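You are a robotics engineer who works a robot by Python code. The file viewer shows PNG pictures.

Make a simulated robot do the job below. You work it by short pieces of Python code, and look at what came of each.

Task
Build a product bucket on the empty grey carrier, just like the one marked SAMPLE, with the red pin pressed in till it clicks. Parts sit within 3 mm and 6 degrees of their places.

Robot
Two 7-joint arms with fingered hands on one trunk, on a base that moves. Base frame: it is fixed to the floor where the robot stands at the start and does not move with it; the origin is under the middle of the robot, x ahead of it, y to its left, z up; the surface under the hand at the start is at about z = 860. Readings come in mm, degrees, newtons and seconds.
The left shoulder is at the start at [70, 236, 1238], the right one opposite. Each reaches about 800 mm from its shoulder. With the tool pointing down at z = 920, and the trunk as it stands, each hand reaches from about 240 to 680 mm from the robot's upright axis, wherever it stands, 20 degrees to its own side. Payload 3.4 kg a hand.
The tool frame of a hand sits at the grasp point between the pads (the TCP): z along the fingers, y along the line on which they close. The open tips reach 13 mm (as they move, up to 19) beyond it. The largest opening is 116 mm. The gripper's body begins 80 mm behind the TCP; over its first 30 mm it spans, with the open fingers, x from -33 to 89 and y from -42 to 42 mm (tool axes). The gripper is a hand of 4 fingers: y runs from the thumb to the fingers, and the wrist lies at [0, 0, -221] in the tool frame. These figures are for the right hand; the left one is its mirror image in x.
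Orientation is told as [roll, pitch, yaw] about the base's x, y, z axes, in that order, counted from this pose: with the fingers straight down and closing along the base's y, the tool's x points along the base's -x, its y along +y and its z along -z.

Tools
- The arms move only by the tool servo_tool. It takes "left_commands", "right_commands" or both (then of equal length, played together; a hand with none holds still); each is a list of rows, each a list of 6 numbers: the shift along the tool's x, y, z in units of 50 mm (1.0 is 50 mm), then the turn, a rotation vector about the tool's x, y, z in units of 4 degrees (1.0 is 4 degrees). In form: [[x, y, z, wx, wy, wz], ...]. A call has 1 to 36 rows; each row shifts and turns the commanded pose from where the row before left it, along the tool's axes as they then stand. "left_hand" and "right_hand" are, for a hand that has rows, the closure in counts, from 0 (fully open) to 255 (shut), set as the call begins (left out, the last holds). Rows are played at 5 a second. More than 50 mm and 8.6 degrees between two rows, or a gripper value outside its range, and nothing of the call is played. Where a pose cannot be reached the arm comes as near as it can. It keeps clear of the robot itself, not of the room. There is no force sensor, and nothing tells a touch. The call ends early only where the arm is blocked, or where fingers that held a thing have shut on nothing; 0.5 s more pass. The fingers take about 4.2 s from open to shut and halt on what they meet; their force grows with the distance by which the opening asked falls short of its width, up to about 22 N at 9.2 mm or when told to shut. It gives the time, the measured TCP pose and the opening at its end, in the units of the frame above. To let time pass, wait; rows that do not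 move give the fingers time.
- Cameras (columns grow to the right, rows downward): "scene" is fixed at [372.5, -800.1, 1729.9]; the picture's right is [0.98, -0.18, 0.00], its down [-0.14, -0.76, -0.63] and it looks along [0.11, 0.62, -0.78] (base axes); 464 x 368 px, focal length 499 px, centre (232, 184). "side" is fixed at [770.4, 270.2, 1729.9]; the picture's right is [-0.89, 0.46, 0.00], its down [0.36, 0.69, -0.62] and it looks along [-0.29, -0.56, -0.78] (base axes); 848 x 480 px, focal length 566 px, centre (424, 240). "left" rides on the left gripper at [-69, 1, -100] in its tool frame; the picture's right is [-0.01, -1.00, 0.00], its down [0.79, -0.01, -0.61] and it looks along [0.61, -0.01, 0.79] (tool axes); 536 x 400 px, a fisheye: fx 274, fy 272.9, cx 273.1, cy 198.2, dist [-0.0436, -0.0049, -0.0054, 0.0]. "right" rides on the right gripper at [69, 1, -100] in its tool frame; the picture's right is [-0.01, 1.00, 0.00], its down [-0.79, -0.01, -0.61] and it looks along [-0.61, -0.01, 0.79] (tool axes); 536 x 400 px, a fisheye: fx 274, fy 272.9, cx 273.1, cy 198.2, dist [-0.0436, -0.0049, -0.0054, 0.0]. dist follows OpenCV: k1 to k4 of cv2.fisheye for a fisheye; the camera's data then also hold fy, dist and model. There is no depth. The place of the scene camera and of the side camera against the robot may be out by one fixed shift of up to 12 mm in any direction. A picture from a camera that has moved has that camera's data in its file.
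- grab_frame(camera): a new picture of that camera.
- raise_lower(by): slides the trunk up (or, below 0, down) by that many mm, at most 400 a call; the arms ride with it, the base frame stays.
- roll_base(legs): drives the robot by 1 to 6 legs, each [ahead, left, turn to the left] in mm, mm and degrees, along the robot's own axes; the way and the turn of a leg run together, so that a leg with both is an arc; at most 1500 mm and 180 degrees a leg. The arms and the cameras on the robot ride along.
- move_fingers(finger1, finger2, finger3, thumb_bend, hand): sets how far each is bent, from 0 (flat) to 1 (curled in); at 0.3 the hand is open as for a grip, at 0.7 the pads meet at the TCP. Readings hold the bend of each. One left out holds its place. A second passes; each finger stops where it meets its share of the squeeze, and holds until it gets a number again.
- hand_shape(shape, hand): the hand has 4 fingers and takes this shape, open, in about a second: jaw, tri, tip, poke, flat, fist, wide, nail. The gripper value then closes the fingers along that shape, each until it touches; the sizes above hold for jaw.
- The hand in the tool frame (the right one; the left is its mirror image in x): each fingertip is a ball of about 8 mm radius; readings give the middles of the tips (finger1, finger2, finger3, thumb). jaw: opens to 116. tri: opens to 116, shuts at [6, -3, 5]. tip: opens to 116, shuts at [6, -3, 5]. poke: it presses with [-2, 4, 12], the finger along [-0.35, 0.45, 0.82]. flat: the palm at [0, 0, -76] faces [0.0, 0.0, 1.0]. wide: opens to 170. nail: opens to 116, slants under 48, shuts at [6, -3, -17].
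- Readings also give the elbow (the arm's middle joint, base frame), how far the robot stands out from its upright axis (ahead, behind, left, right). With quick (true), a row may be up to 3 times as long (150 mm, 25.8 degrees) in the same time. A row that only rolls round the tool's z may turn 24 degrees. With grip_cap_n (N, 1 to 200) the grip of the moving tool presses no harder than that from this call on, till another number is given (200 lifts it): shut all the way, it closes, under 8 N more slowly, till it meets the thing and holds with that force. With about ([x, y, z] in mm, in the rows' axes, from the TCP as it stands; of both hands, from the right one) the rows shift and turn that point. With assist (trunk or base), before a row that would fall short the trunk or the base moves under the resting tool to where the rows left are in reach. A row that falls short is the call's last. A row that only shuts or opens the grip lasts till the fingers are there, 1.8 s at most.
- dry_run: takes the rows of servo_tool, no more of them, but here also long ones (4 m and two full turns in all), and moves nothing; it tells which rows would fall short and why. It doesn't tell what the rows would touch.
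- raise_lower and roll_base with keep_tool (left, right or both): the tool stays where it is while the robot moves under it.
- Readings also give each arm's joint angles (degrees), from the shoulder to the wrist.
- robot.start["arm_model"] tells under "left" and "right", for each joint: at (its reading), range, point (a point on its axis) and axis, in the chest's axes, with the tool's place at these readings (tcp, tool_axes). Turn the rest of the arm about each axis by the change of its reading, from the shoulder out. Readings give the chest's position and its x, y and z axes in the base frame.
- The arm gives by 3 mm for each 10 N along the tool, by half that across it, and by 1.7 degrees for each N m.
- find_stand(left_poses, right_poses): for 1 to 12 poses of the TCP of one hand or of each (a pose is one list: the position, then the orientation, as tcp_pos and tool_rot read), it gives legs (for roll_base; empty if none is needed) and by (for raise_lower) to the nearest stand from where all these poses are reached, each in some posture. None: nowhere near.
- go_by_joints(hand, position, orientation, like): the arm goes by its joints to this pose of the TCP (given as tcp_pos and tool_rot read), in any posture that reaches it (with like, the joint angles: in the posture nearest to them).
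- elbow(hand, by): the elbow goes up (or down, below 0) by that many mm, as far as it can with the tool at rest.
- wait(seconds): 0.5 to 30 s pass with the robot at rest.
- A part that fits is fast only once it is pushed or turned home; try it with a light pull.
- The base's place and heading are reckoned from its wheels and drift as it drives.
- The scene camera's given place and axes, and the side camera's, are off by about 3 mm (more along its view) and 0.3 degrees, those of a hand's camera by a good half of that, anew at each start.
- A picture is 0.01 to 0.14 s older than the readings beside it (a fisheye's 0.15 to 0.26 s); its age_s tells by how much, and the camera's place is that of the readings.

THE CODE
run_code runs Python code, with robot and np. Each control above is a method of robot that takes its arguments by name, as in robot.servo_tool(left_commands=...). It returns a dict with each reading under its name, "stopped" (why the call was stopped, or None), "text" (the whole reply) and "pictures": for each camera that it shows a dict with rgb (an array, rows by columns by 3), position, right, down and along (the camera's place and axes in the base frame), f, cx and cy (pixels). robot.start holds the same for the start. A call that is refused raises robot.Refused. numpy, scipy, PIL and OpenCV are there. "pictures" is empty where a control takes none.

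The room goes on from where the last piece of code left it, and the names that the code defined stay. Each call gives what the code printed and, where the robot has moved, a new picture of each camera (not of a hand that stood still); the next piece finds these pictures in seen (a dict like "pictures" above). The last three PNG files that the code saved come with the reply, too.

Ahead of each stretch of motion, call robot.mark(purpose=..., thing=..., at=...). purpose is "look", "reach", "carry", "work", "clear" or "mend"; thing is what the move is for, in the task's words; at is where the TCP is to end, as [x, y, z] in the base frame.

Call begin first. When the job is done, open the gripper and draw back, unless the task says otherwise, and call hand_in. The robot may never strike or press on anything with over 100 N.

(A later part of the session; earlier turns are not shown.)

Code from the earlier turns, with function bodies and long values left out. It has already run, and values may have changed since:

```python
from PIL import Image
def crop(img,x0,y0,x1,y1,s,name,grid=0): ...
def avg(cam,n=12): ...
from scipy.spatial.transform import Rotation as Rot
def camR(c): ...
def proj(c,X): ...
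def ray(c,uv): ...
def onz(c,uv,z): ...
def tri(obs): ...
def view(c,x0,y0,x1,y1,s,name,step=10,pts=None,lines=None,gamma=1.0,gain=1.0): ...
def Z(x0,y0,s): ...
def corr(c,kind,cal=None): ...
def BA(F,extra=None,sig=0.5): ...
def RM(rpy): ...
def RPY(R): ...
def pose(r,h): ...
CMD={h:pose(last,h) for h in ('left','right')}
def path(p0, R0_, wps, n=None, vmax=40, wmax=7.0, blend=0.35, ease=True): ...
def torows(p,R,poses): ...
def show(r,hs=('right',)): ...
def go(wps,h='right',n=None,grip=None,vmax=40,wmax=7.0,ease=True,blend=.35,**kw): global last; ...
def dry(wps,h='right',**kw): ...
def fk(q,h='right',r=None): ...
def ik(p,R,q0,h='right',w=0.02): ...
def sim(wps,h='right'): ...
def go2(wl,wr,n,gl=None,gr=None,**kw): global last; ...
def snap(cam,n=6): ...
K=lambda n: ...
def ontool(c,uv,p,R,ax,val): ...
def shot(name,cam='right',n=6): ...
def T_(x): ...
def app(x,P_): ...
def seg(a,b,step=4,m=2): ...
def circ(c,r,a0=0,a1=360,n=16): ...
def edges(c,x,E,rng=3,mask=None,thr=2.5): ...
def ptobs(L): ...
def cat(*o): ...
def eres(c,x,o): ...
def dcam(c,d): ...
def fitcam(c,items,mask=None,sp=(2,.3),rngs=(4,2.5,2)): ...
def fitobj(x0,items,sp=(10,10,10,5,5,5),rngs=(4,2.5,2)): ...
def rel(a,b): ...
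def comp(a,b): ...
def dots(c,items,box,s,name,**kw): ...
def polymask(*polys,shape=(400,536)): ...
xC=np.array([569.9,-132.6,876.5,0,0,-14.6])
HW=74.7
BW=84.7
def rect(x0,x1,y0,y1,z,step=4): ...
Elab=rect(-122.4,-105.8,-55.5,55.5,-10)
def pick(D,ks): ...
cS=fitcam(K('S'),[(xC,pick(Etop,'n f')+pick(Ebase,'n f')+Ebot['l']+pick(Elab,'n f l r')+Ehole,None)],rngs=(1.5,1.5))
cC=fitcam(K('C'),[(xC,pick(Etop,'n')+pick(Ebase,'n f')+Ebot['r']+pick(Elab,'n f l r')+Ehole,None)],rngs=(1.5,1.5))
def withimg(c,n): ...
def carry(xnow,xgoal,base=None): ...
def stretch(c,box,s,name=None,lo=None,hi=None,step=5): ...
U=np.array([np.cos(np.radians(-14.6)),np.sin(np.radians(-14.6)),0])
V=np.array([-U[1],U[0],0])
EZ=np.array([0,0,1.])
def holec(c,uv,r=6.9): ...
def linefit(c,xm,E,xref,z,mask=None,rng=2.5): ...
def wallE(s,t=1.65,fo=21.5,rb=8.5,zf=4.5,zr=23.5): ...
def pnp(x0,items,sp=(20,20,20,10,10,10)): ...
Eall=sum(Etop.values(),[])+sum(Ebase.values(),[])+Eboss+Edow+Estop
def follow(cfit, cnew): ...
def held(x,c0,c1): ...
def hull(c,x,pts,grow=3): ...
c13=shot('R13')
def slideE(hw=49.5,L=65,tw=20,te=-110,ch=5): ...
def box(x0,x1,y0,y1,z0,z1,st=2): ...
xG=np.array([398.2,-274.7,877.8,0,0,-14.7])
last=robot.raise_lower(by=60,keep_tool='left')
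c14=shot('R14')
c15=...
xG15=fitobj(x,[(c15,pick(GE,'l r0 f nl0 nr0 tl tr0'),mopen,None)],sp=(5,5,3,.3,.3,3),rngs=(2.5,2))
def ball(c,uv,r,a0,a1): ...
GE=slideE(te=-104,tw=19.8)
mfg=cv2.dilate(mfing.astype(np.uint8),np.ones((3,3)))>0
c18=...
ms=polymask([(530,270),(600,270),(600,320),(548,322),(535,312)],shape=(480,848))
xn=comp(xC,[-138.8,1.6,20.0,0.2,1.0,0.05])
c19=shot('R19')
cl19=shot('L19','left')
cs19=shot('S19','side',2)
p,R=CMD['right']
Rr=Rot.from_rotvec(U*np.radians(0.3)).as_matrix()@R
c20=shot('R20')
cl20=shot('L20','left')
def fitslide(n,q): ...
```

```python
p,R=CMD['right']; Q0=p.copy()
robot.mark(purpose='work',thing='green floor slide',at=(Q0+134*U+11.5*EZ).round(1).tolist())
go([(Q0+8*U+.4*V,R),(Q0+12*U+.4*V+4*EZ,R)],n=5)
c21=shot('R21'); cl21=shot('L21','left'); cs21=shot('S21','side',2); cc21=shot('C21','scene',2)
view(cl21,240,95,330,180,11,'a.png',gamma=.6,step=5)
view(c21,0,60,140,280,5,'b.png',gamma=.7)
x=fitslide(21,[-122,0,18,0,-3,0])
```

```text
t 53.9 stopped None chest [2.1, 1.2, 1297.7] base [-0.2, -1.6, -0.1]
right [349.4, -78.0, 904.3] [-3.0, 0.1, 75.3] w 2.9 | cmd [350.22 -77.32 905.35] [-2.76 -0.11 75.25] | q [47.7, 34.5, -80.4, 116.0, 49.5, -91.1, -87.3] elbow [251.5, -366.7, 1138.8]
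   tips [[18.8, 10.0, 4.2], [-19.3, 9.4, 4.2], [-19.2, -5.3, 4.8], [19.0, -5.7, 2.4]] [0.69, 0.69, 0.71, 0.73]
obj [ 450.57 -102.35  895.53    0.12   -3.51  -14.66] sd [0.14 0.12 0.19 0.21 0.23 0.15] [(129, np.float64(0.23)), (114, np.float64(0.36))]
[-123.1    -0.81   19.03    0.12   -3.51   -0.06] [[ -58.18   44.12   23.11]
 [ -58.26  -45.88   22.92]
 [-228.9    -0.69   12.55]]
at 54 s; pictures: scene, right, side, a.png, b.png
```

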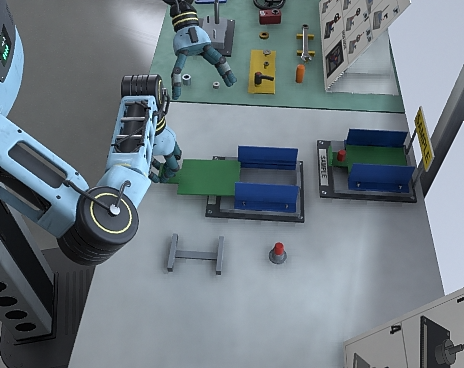

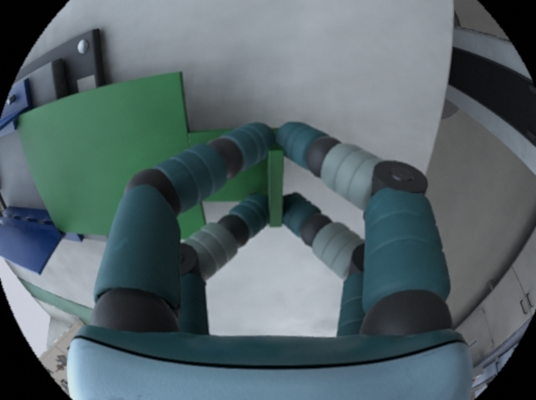

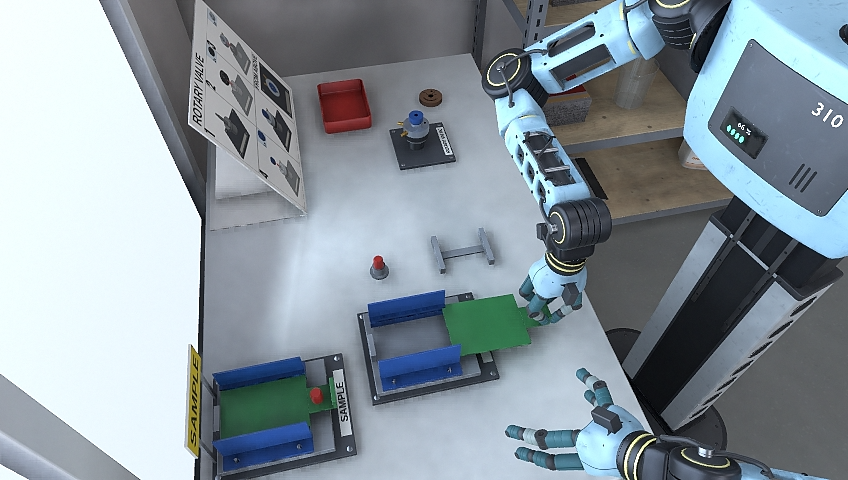

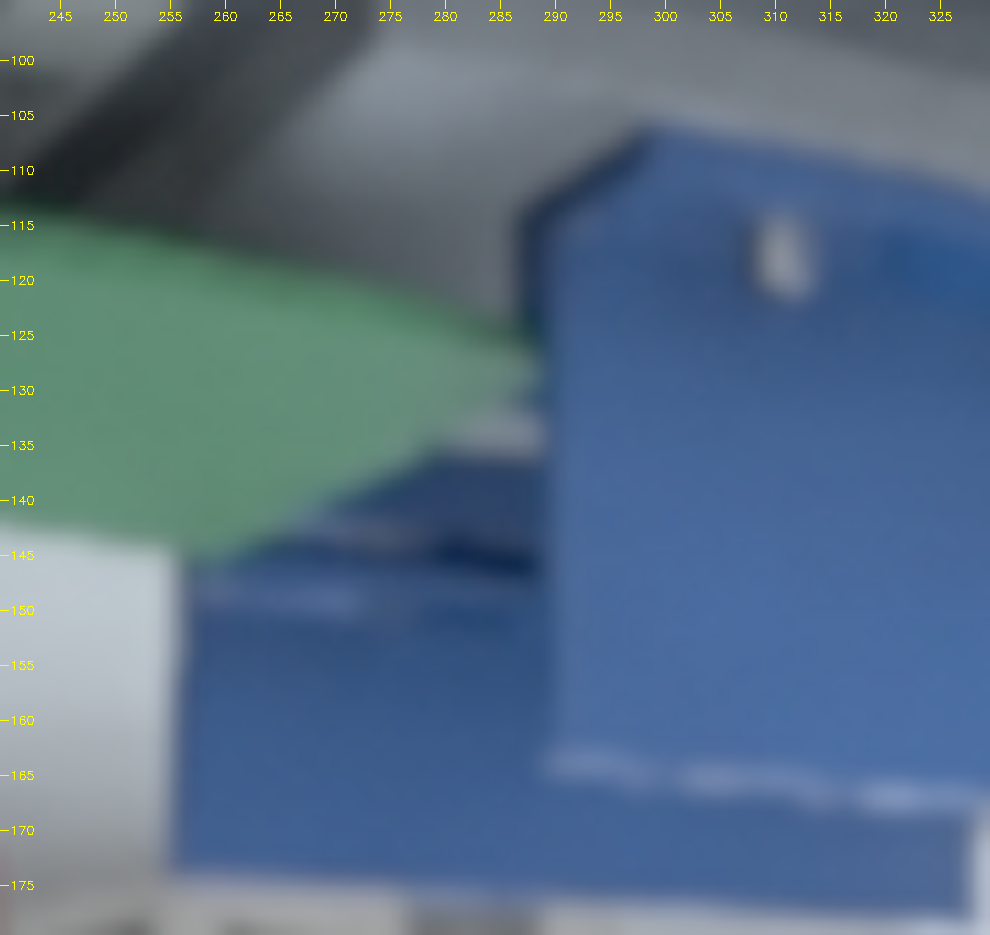

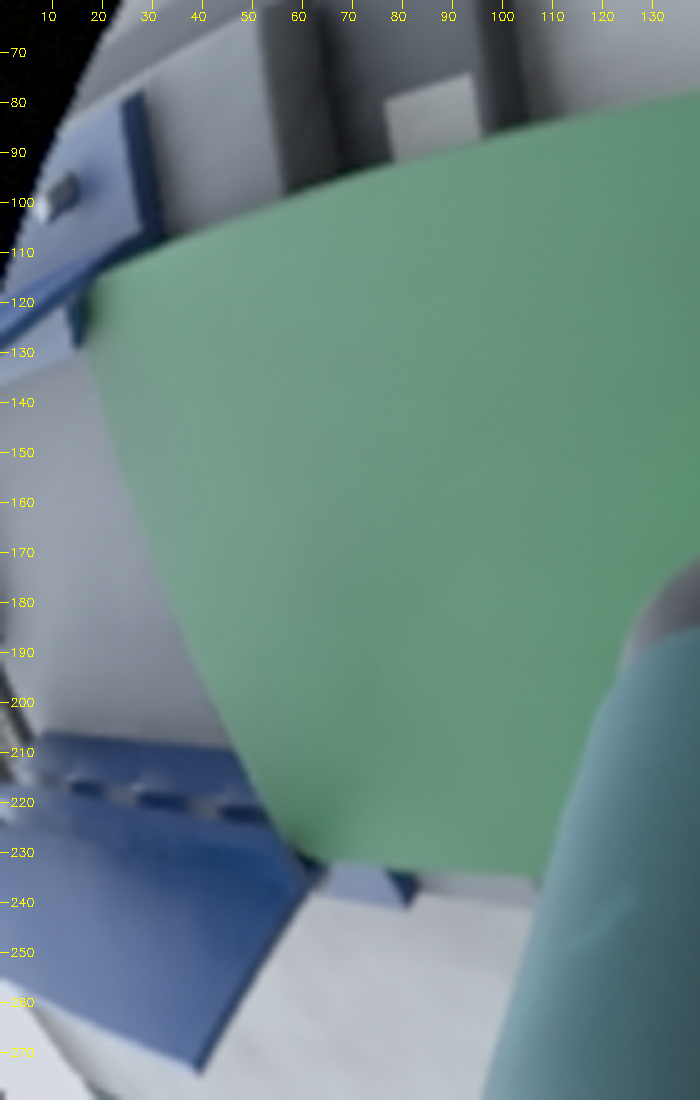

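```python
Q1=CMD['right'][0]+9.3*EZ+0.5*V; Rv=RM([0,0,75.3])
def lag(): return (CMD['right'][0]-np.array(last['right_tcp_pos']))@U
go([(Q1+5*U,Rv),(Q1+20*U,Rv)],n=6,vmax=6,wmax=2); print('lag',lag())
if lag()<2: go([(Q1+46*U,Rv)],n=4); print('lag',lag())
c22=shot('R22'); cl22=shot('L22','left'); cs22=shot('S22','side',2); cc22=shot('C22','scene',2)
view(cl22,200,90,390,190,7,'a.png',gamma=.6)
view(c22,0,50,160,290,4,'b.png',gamma=.7)
view(cs22,360,280,540,400,7,'c.png',gamma=.7)
```

```text
t 55.4 stopped None chest [2.3, 1.1, 1297.7] base [-0.2, -1.6, -0.1]
right [369.4, -82.0, 913.2] [0.1, 0.4, 75.3] w 2.9 | cmd [369.7  -81.88 914.65] [ 0.   0.  75.3] | q [49.6, 34.1, -77.6, 111.8, 55.3, -91.6, -91.7] elbow [260.6, -364.5, 1145.6]
   tips [[18.8, 10.0, 4.2], [-19.3, 9.4, 4.2], [-19.2, -5.3, 4.8], [19.0, -5.7, 2.4]] [0.69, 0.69, 0.71, 0.73]
lag 0.25858289629600956
t 56.7 stopped None chest [2.4, 1.2, 1297.7] base [-0.2, -1.6, -0.1]
right [394.4, -88.1, 913.5] [0.1, 0.3, 75.5] w 2.9 | cmd [394.86 -88.43 914.65] [ 0.   0.  75.3] | q [51.1, 33.6, -76.4, 107.2, 56.9, -90.6, -95.8] elbow [263.5, -365.7, 1149.7]
   tips [[18.8, 10.0, 4.2], [-19.3, 9.4, 4.2], [-19.2, -5.3, 4.8], [19.0, -5.7, 2.4]] [0.69, 0.69, 0.71, 0.73]
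lag 0.5282305489637789
at 57 s; pictures: scene, right, side, a.png, b.png, c.png
```

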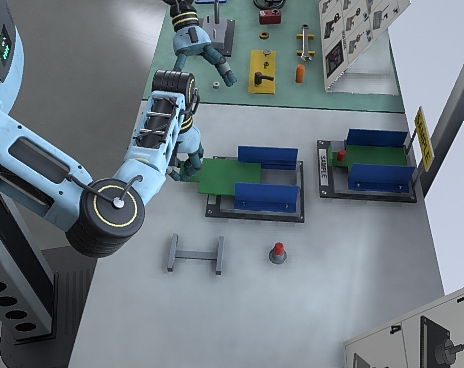

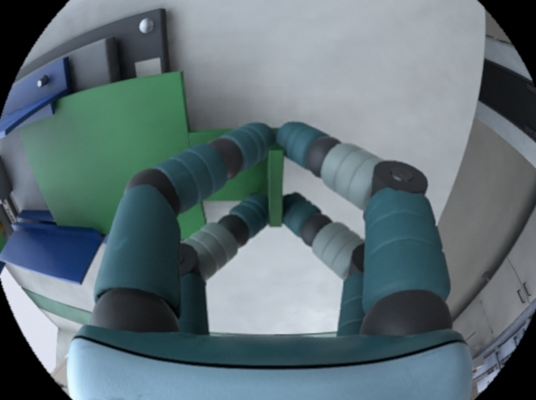

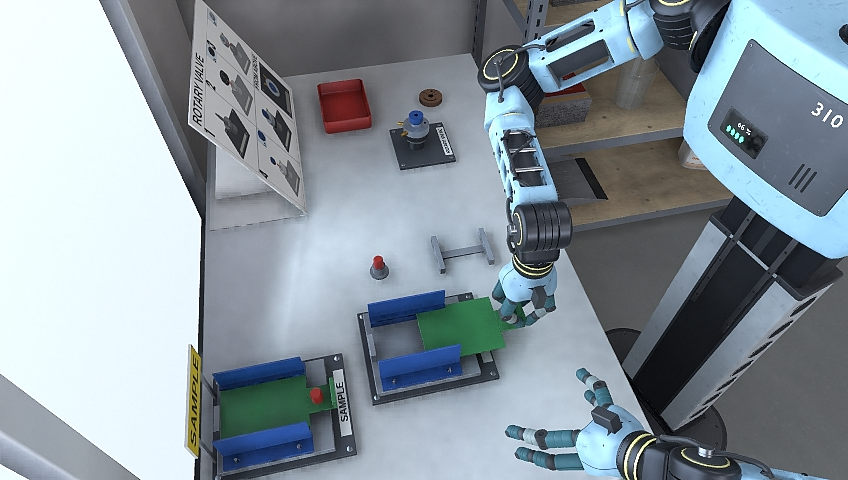

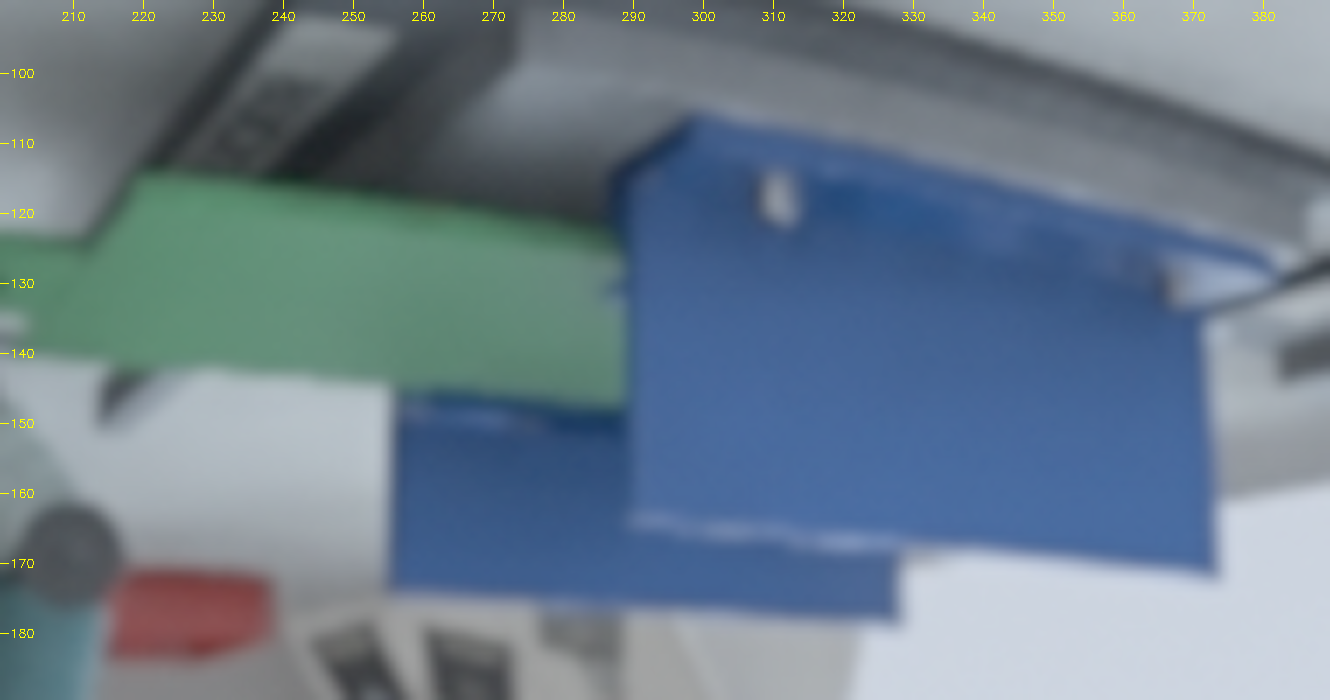

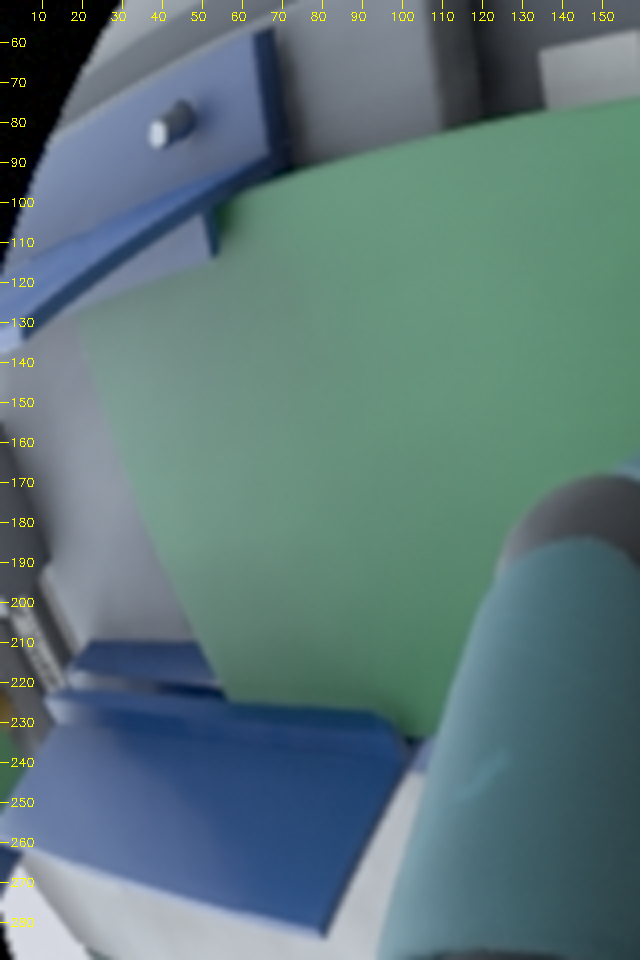

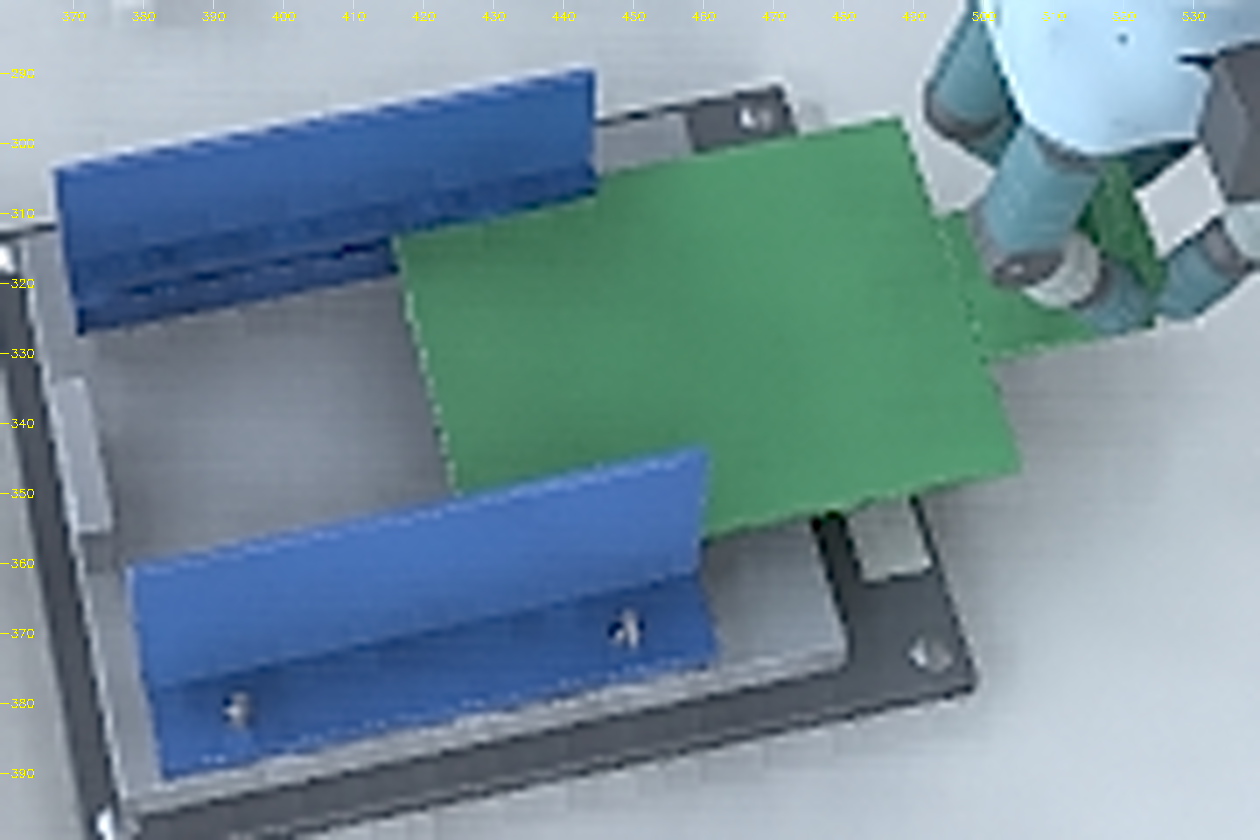

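```python
ms=polymask([(490,270),(600,270),(600,330),(510,330),(496,312)],shape=(480,848))
def fit2(n,q,ms):
    L0=-65; L1=min(60,-66-q[0])
    Es=GE['nl']+GE['nr']+seg([65,-38,0],[65,15,0],2);Ec=GE['nr']+seg([65,-10,0],[65,38,0],2)+GE['tr0']
    if L1>-55: Es+=seg([L0,49.5,-3],[L1,49.5,-3],2)+seg([L0,-49.5,0],[L1,-49.5,0],2);Ec+=seg([L0,49.5,0],[L1,49.5,0],2)+seg([L0,-49.5,-3],[L1,-49.5,-3],2)
    x=fitobj(comp(xC,q),[(withimg(cS,'S%d'%n),Es,ms,None),(withimg(cC,'C%d'%n),Ec,None,None)],sp=(5,5,2,1,1,3),rngs=(2,1.5))
    print(rel(xC,x),app(rel(xC,x),[[65,45,0],[65,-45,0],[-106,0,0]])); return rel(xC,x)
q=fit2(22,[-77,0,21.5,0,0,0],ms)
if abs(q[0]+77)<2.5:
    go([(Q1+121*U+0.3*V,Rv)],n=9); print('lag',lag())
c23=shot('R23'); cl23=shot('L23','left'); cs23=shot('S23','side',2); cc23=shot('C23','scene',2)
view(cl23,200,90,390,190,7,'a.png',gamma=.6)
view(c23,0,0,320,300,4,'b.png',gamma=.7,step=20)
view(cs23,350,280,510,400,8,'c.png',gamma=.7)
```

```text
obj [ 494.43 -113.23  898.66    0.04    0.04  -14.65] sd [0.13 0.16 0.28 0.22 0.31 0.18] [(128, np.float64(0.24)), (116, np.float64(0.27))]
[-77.92  -0.28  22.16   0.04   0.04  -0.05] [[ -12.88   44.66   22.14]
 [ -12.96  -45.34   22.09]
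 [-183.92   -0.18   22.25]]
t 58.9 stopped None chest [4.7, -0.5, 1297.4] base [-0.2, -1.6, -0.1]
right [466.6, -106.6, 914.1] [0.1, 0.3, 75.5] w 2.9 | cmd [ 467.51 -107.05  914.65] [ 0.   0.  75.3] | q [55.2, 29.8, -73.9, 91.0, 60.2, -88.2, -107.9] elbow [283.1, -347.8, 1164.6]
   tips [[18.8, 10.0, 4.2], [-18.6, 9.5, 4.1], [-19.2, -5.3, 4.8], [19.0, -5.7, 2.4]] [0.69, 0.69, 0.71, 0.73]
lag 0.9963453126678266
at 59 s; pictures: scene, right, side, a.png, b.png, c.png
```

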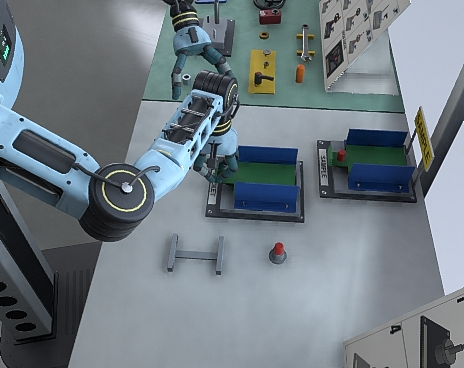

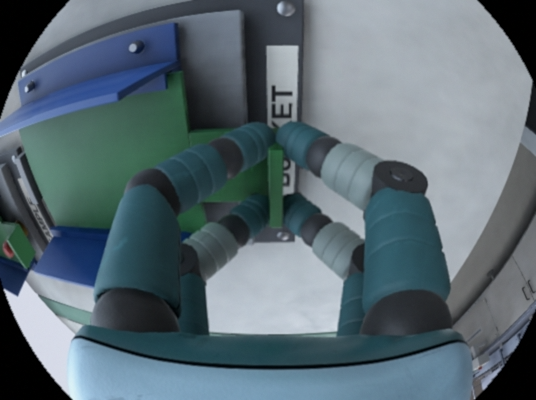

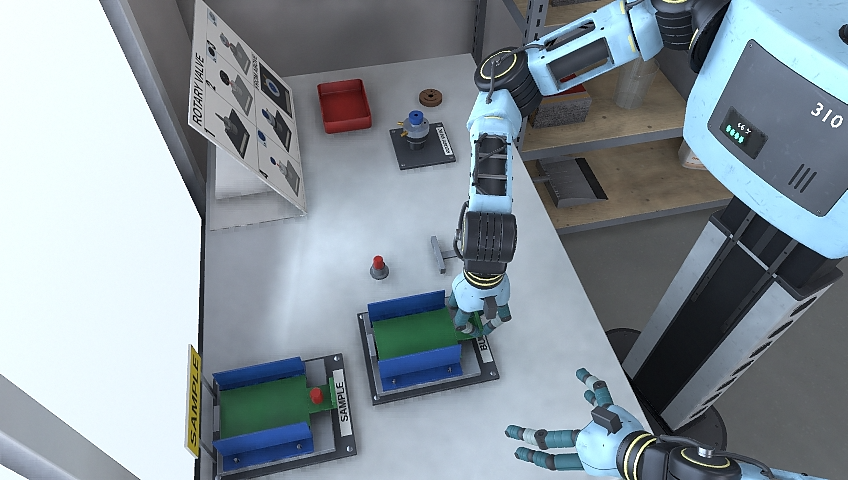

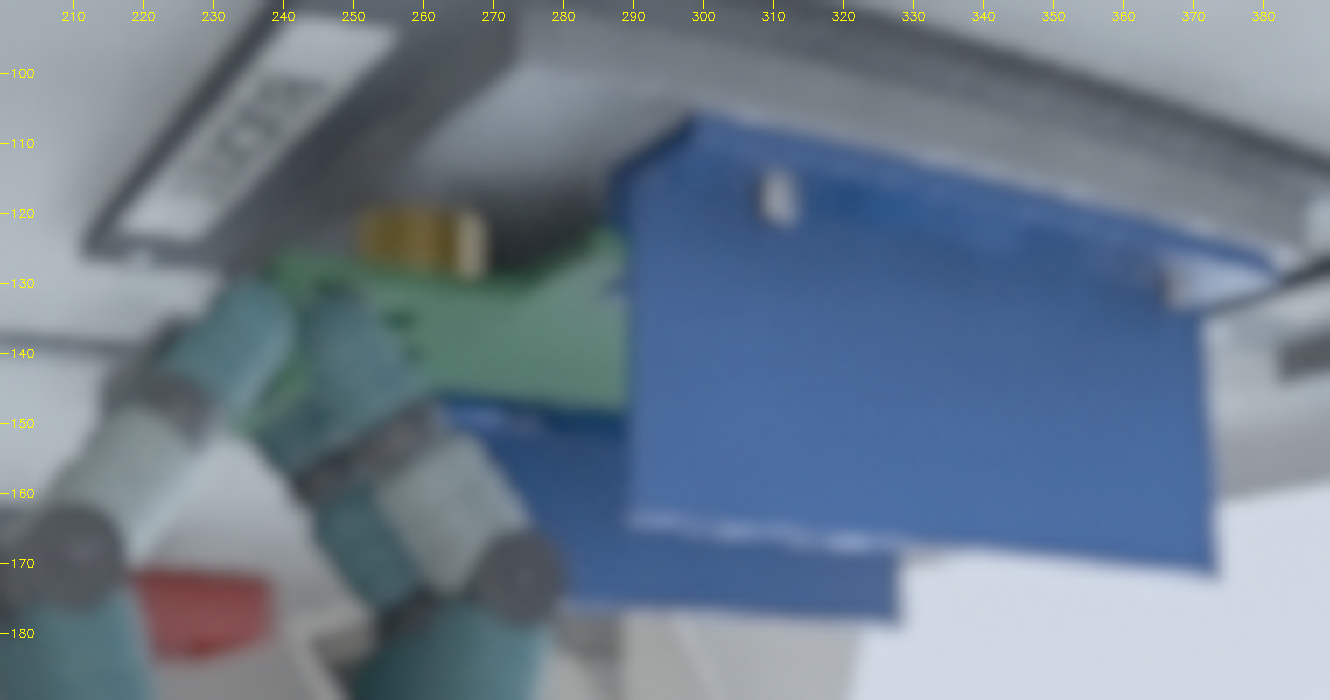

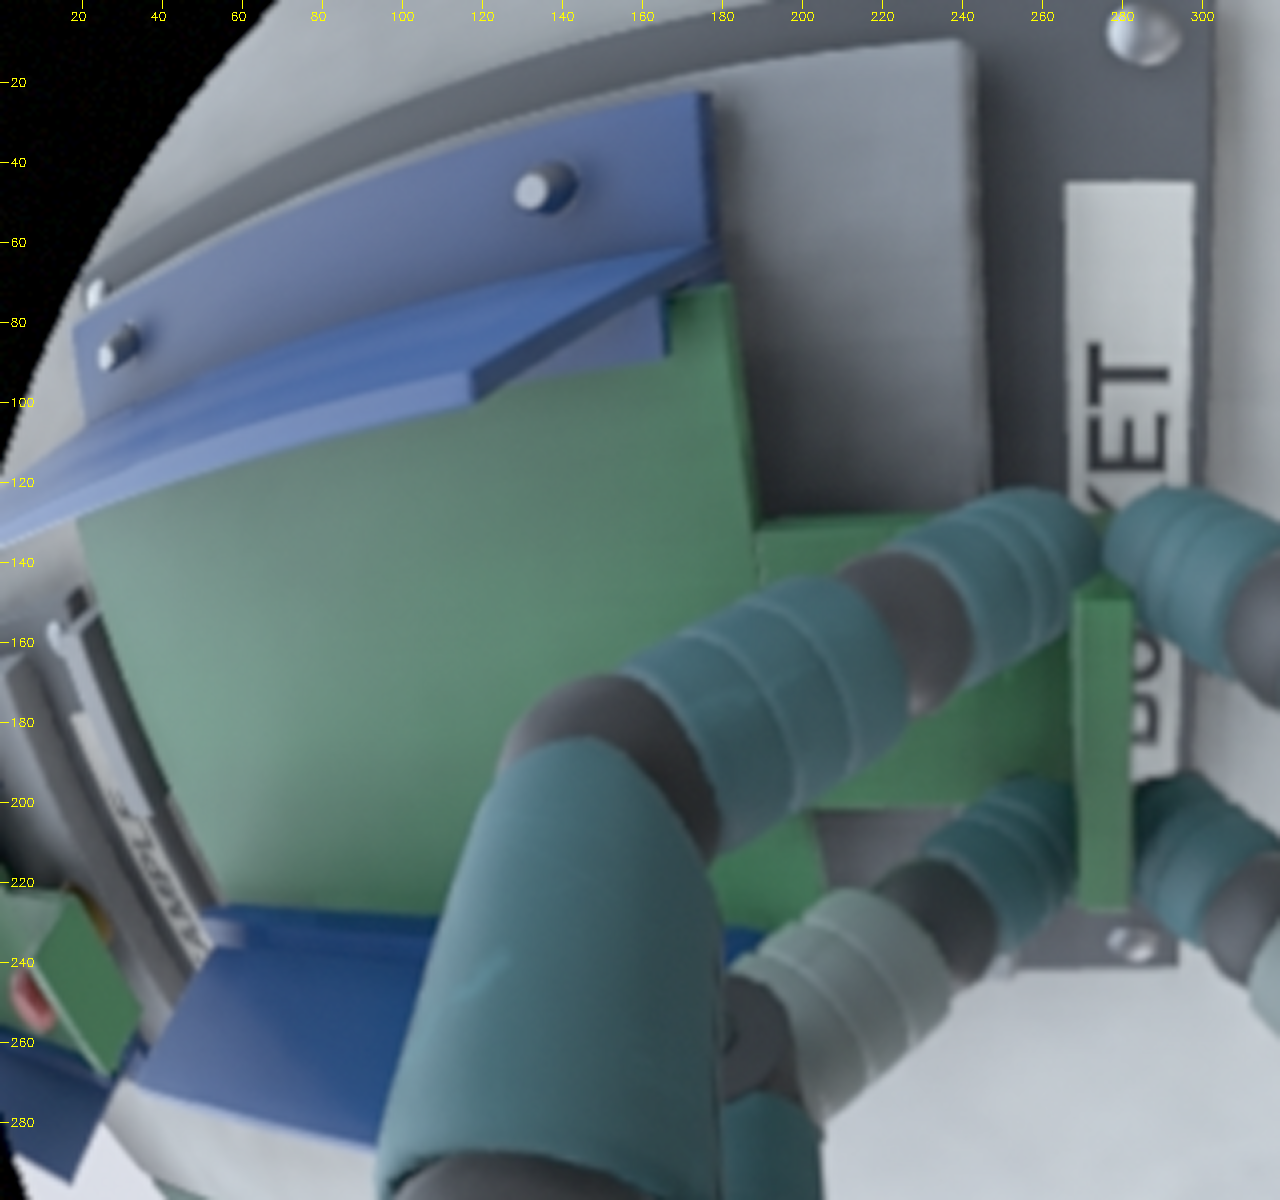

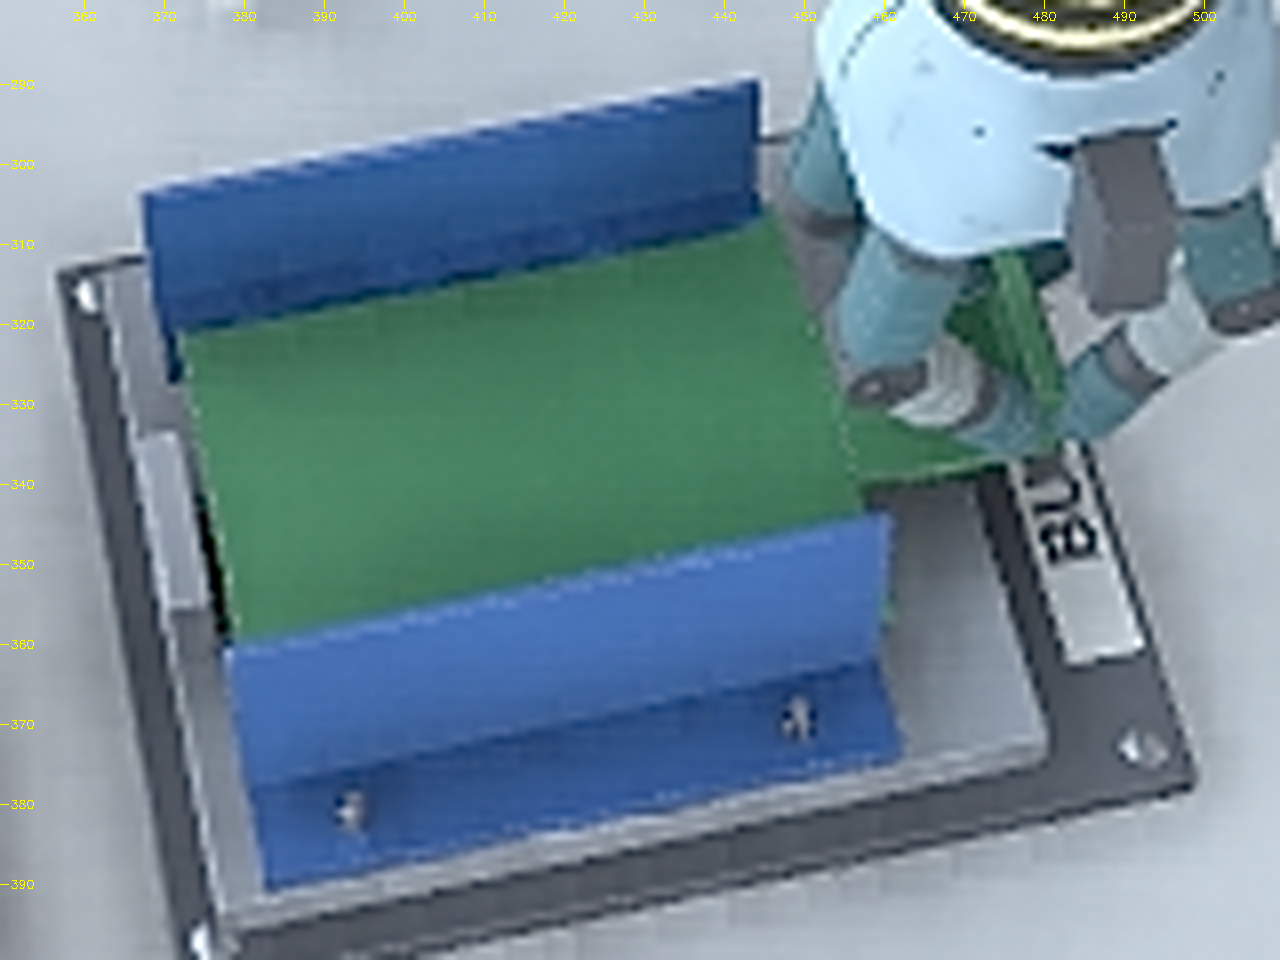

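```python
zb=Z(0,0,4)
g23=follow(c15,c23)
pts=[([-45,-63.6,14],zb(530,190)),([45,-63.6,14],zb(107,357)),([-105.8,-55.5,-10],zb(1064,183)),([-122.4,-55.5,-10],zb(1195,182)),([-125,BW,-10],zb(1177,966)),([-95,-HW,0],zb(960,39))]
xc_=pnp(xC,[(g23,pts)],sp=(3,3,3,.3,.3,.3))
xc_=fitobj(xc_,[(g23,seg([-100,-BW,-10],[70,-BW,-10],3)+seg([-125,-BW,-10],[-125,-20,-10],3)+Elab['r']+seg([-105.8,-55.5,-10],[-105.8,-20,-10],3)+seg([-95,-HW,0],[40,-HW,0],3)+seg([-125,BW,-10],[-98,BW,-10],2),mfg,pts)],sp=(3,3,3,.3,.3,.3),rngs=(2,1.5))
x=comp(xc_,[-3,0,18,0,0,0])
x=fitobj(x,[(g23,pick(GE,'nl0 nr0 tl tr0')+seg([65,-36,0],[65,38,0],3)+seg([-65,-49.5,-2],[-60,-49.5,-2],1,1),mfg,None)],sp=(3,3,3,.3,.3,1),rngs=(3,2))
q=rel(xc_,x);print(q)
print('hole edge in R15',ontool(c15,(236,141),*T_(xG15),2,0))
print('hole in R',ontool(K('R'),(394.4,63),*T_(xG),2,0))
for n,uv in [('handle near l',(268.5,149)),('r',(282.3,149)),('far l',(269.3,226.5)),('far r',(282,226.5))]: print(n,ontool(g23,uv,*T_(xc_),2,q[2]+19.5))
print('wall2 near corner',ontool(g23,zb(712,92),*T_(xc_),2,0),'stop top',ontool(g23,zb(80,640),*T_(xc_),1,-20))
dots(g23,[(xc_,Eall),(x,sum(GE.values(),[]))],(0,0,320,260),4,'a.png',gamma=.7,step=20)
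Image.fromarray(np.hstack([view(K('L17'),243,114,278,144,18,None,gamma=.6,step=5),view(cl23,243,114,278,144,18,None,gamma=.6,step=5)])).save('b.png')
Image.fromarray(np.hstack([view(cs23,203,392,243,442,14,None,gamma=.6,step=5),view(cs23,355,320,395,370,14,None,gamma=.6,step=5)])).save('c.png')
```

```text
pnp res [ 0.1  1.   0.  -0.3 -0.5 -1.1 -0.4 -0.6 -0.   0.5  1.   0.6]
obj [ 571.02 -135.89  879.63    0.3    -0.23  -14.33] sd [0.09 0.07 0.35 0.17 0.26 0.06] [(144, np.float64(0.35))]
obj [ 566.65 -133.84  900.67    0.74    0.23  -13.24] sd [0.26 0.31 0.39 0.41 0.21 0.2 ] [(43, np.float64(0.17))]
[-4.65  1.01 21.05  0.45  0.47  1.09]
hole edge in R15 [-85.4   -0.03   0.  ]
hole in R [-79.86   0.11   0.  ]
handle near l [-107.44  -18.77   40.55]
r [-112.69  -18.72   40.55]
far l [-107.01   21.35   40.55]
far r [-112.93   21.43   40.55]
wall2 near corner [-63.74 -71.79   0.  ] stop top [ 60.07 -20.    27.75]
at 59 s; pictures: a.png, b.png, c.png
```

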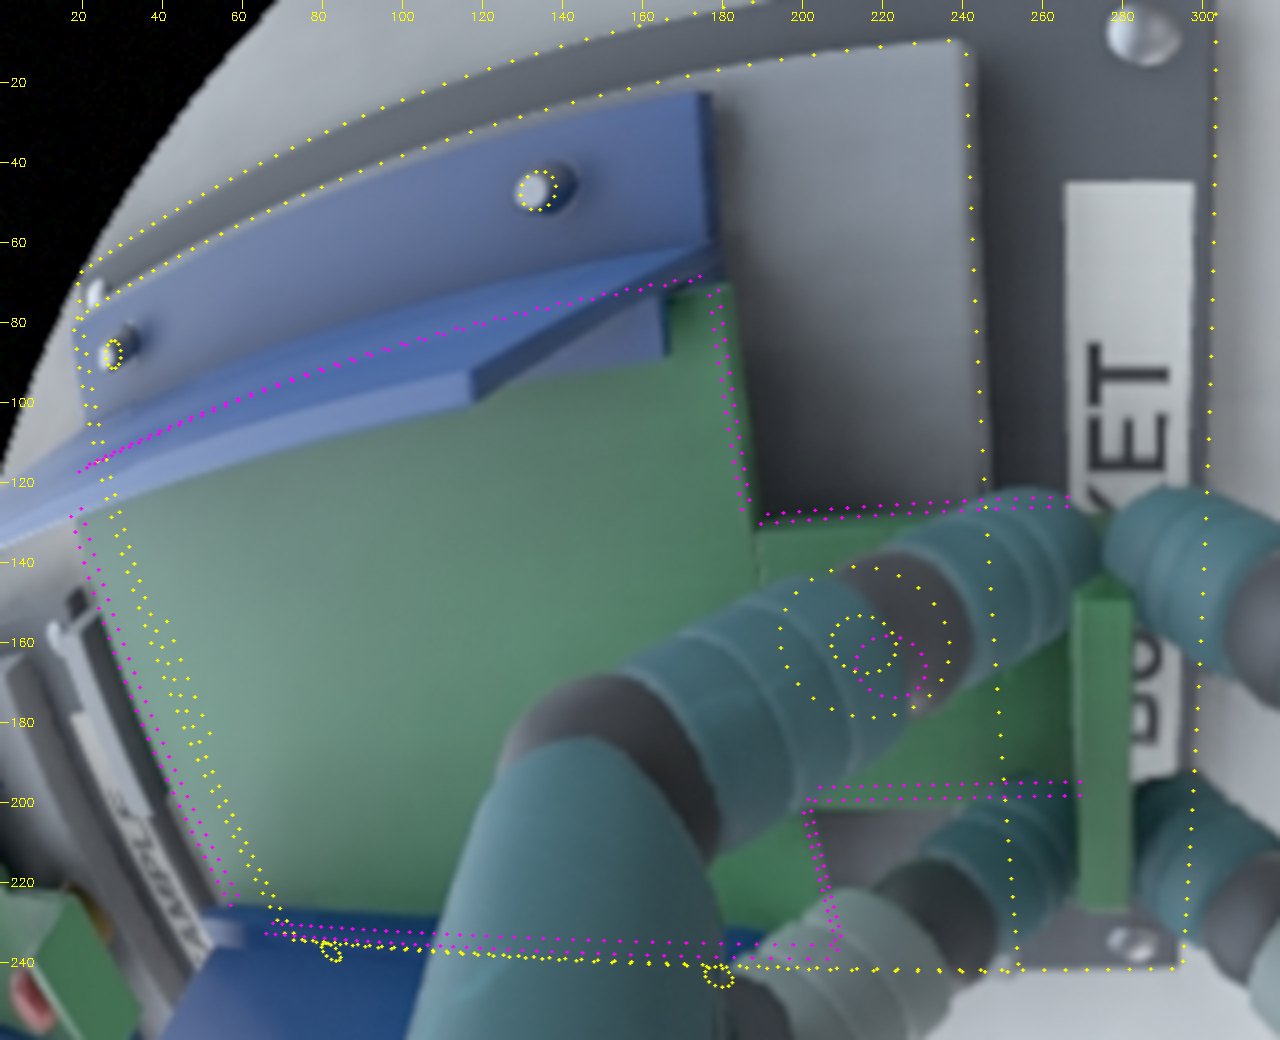

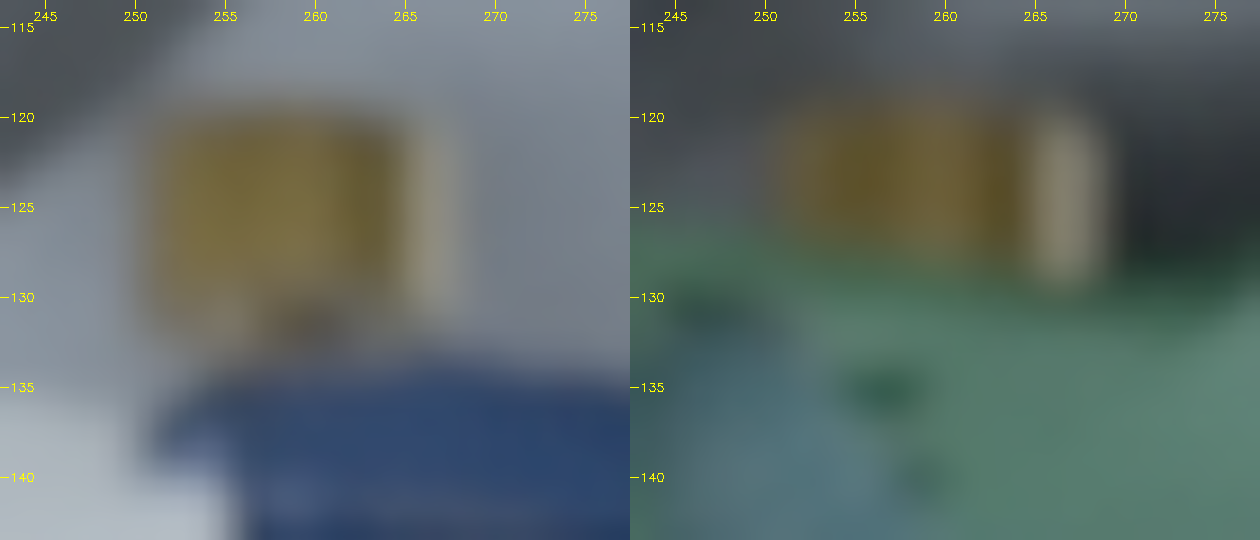

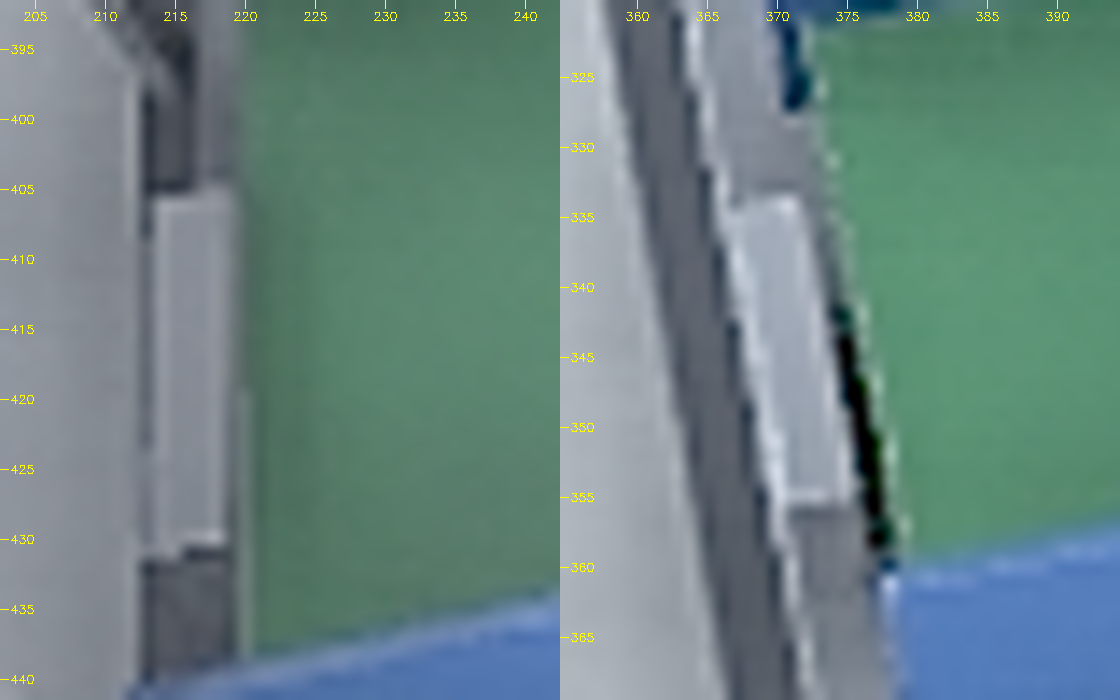

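```python
go([(Q1+125*U+0.1*V-0.3*EZ,Rv)],n=2); print('lag',lag())
c24=shot('R24'); cl24=shot('L24','left'); cs24=shot('S24','side',2)
Image.fromarray(np.hstack([view(K('L17'),243,114,278,144,18,None,gamma=.6,step=5),view(cl24,243,114,278,144,18,None,gamma=.6,step=5)])).save('b.png')
Image.fromarray(np.hstack([view(cs24,203,392,243,442,14,None,gamma=.6,step=5),view(cs24,355,320,395,370,14,None,gamma=.6,step=5)])).save('c.png')
Image.fromarray(np.hstack([view(c13,70,140,145,220,8,None,gamma=.7),view(c14,100,105,175,185,8,None,gamma=.7)])).save('a.png')
```

```text
t 59.6 stopped None chest [4.6, -0.5, 1297.4] base [-0.2, -1.6, -0.1]
right [470.8, -108.9, 913.9] [0.1, 0.3, 75.5] w 2.9 | cmd [ 471.33 -108.25  914.35] [ 0.   0.  75.3] | q [55.4, 29.6, -73.8, 90.2, 60.3, -88.0, -108.5] elbow [281.0, -346.8, 1160.8]
   tips [[18.8, 10.0, 4.2], [-18.6, 9.5, 4.1], [-19.2, -5.3, 4.8], [19.0, -5.7, 2.4]] [0.69, 0.69, 0.71, 0.73]
lag 0.3522072726843746
at 60 s; pictures: scene, right, side, b.png, c.png, a.png
```

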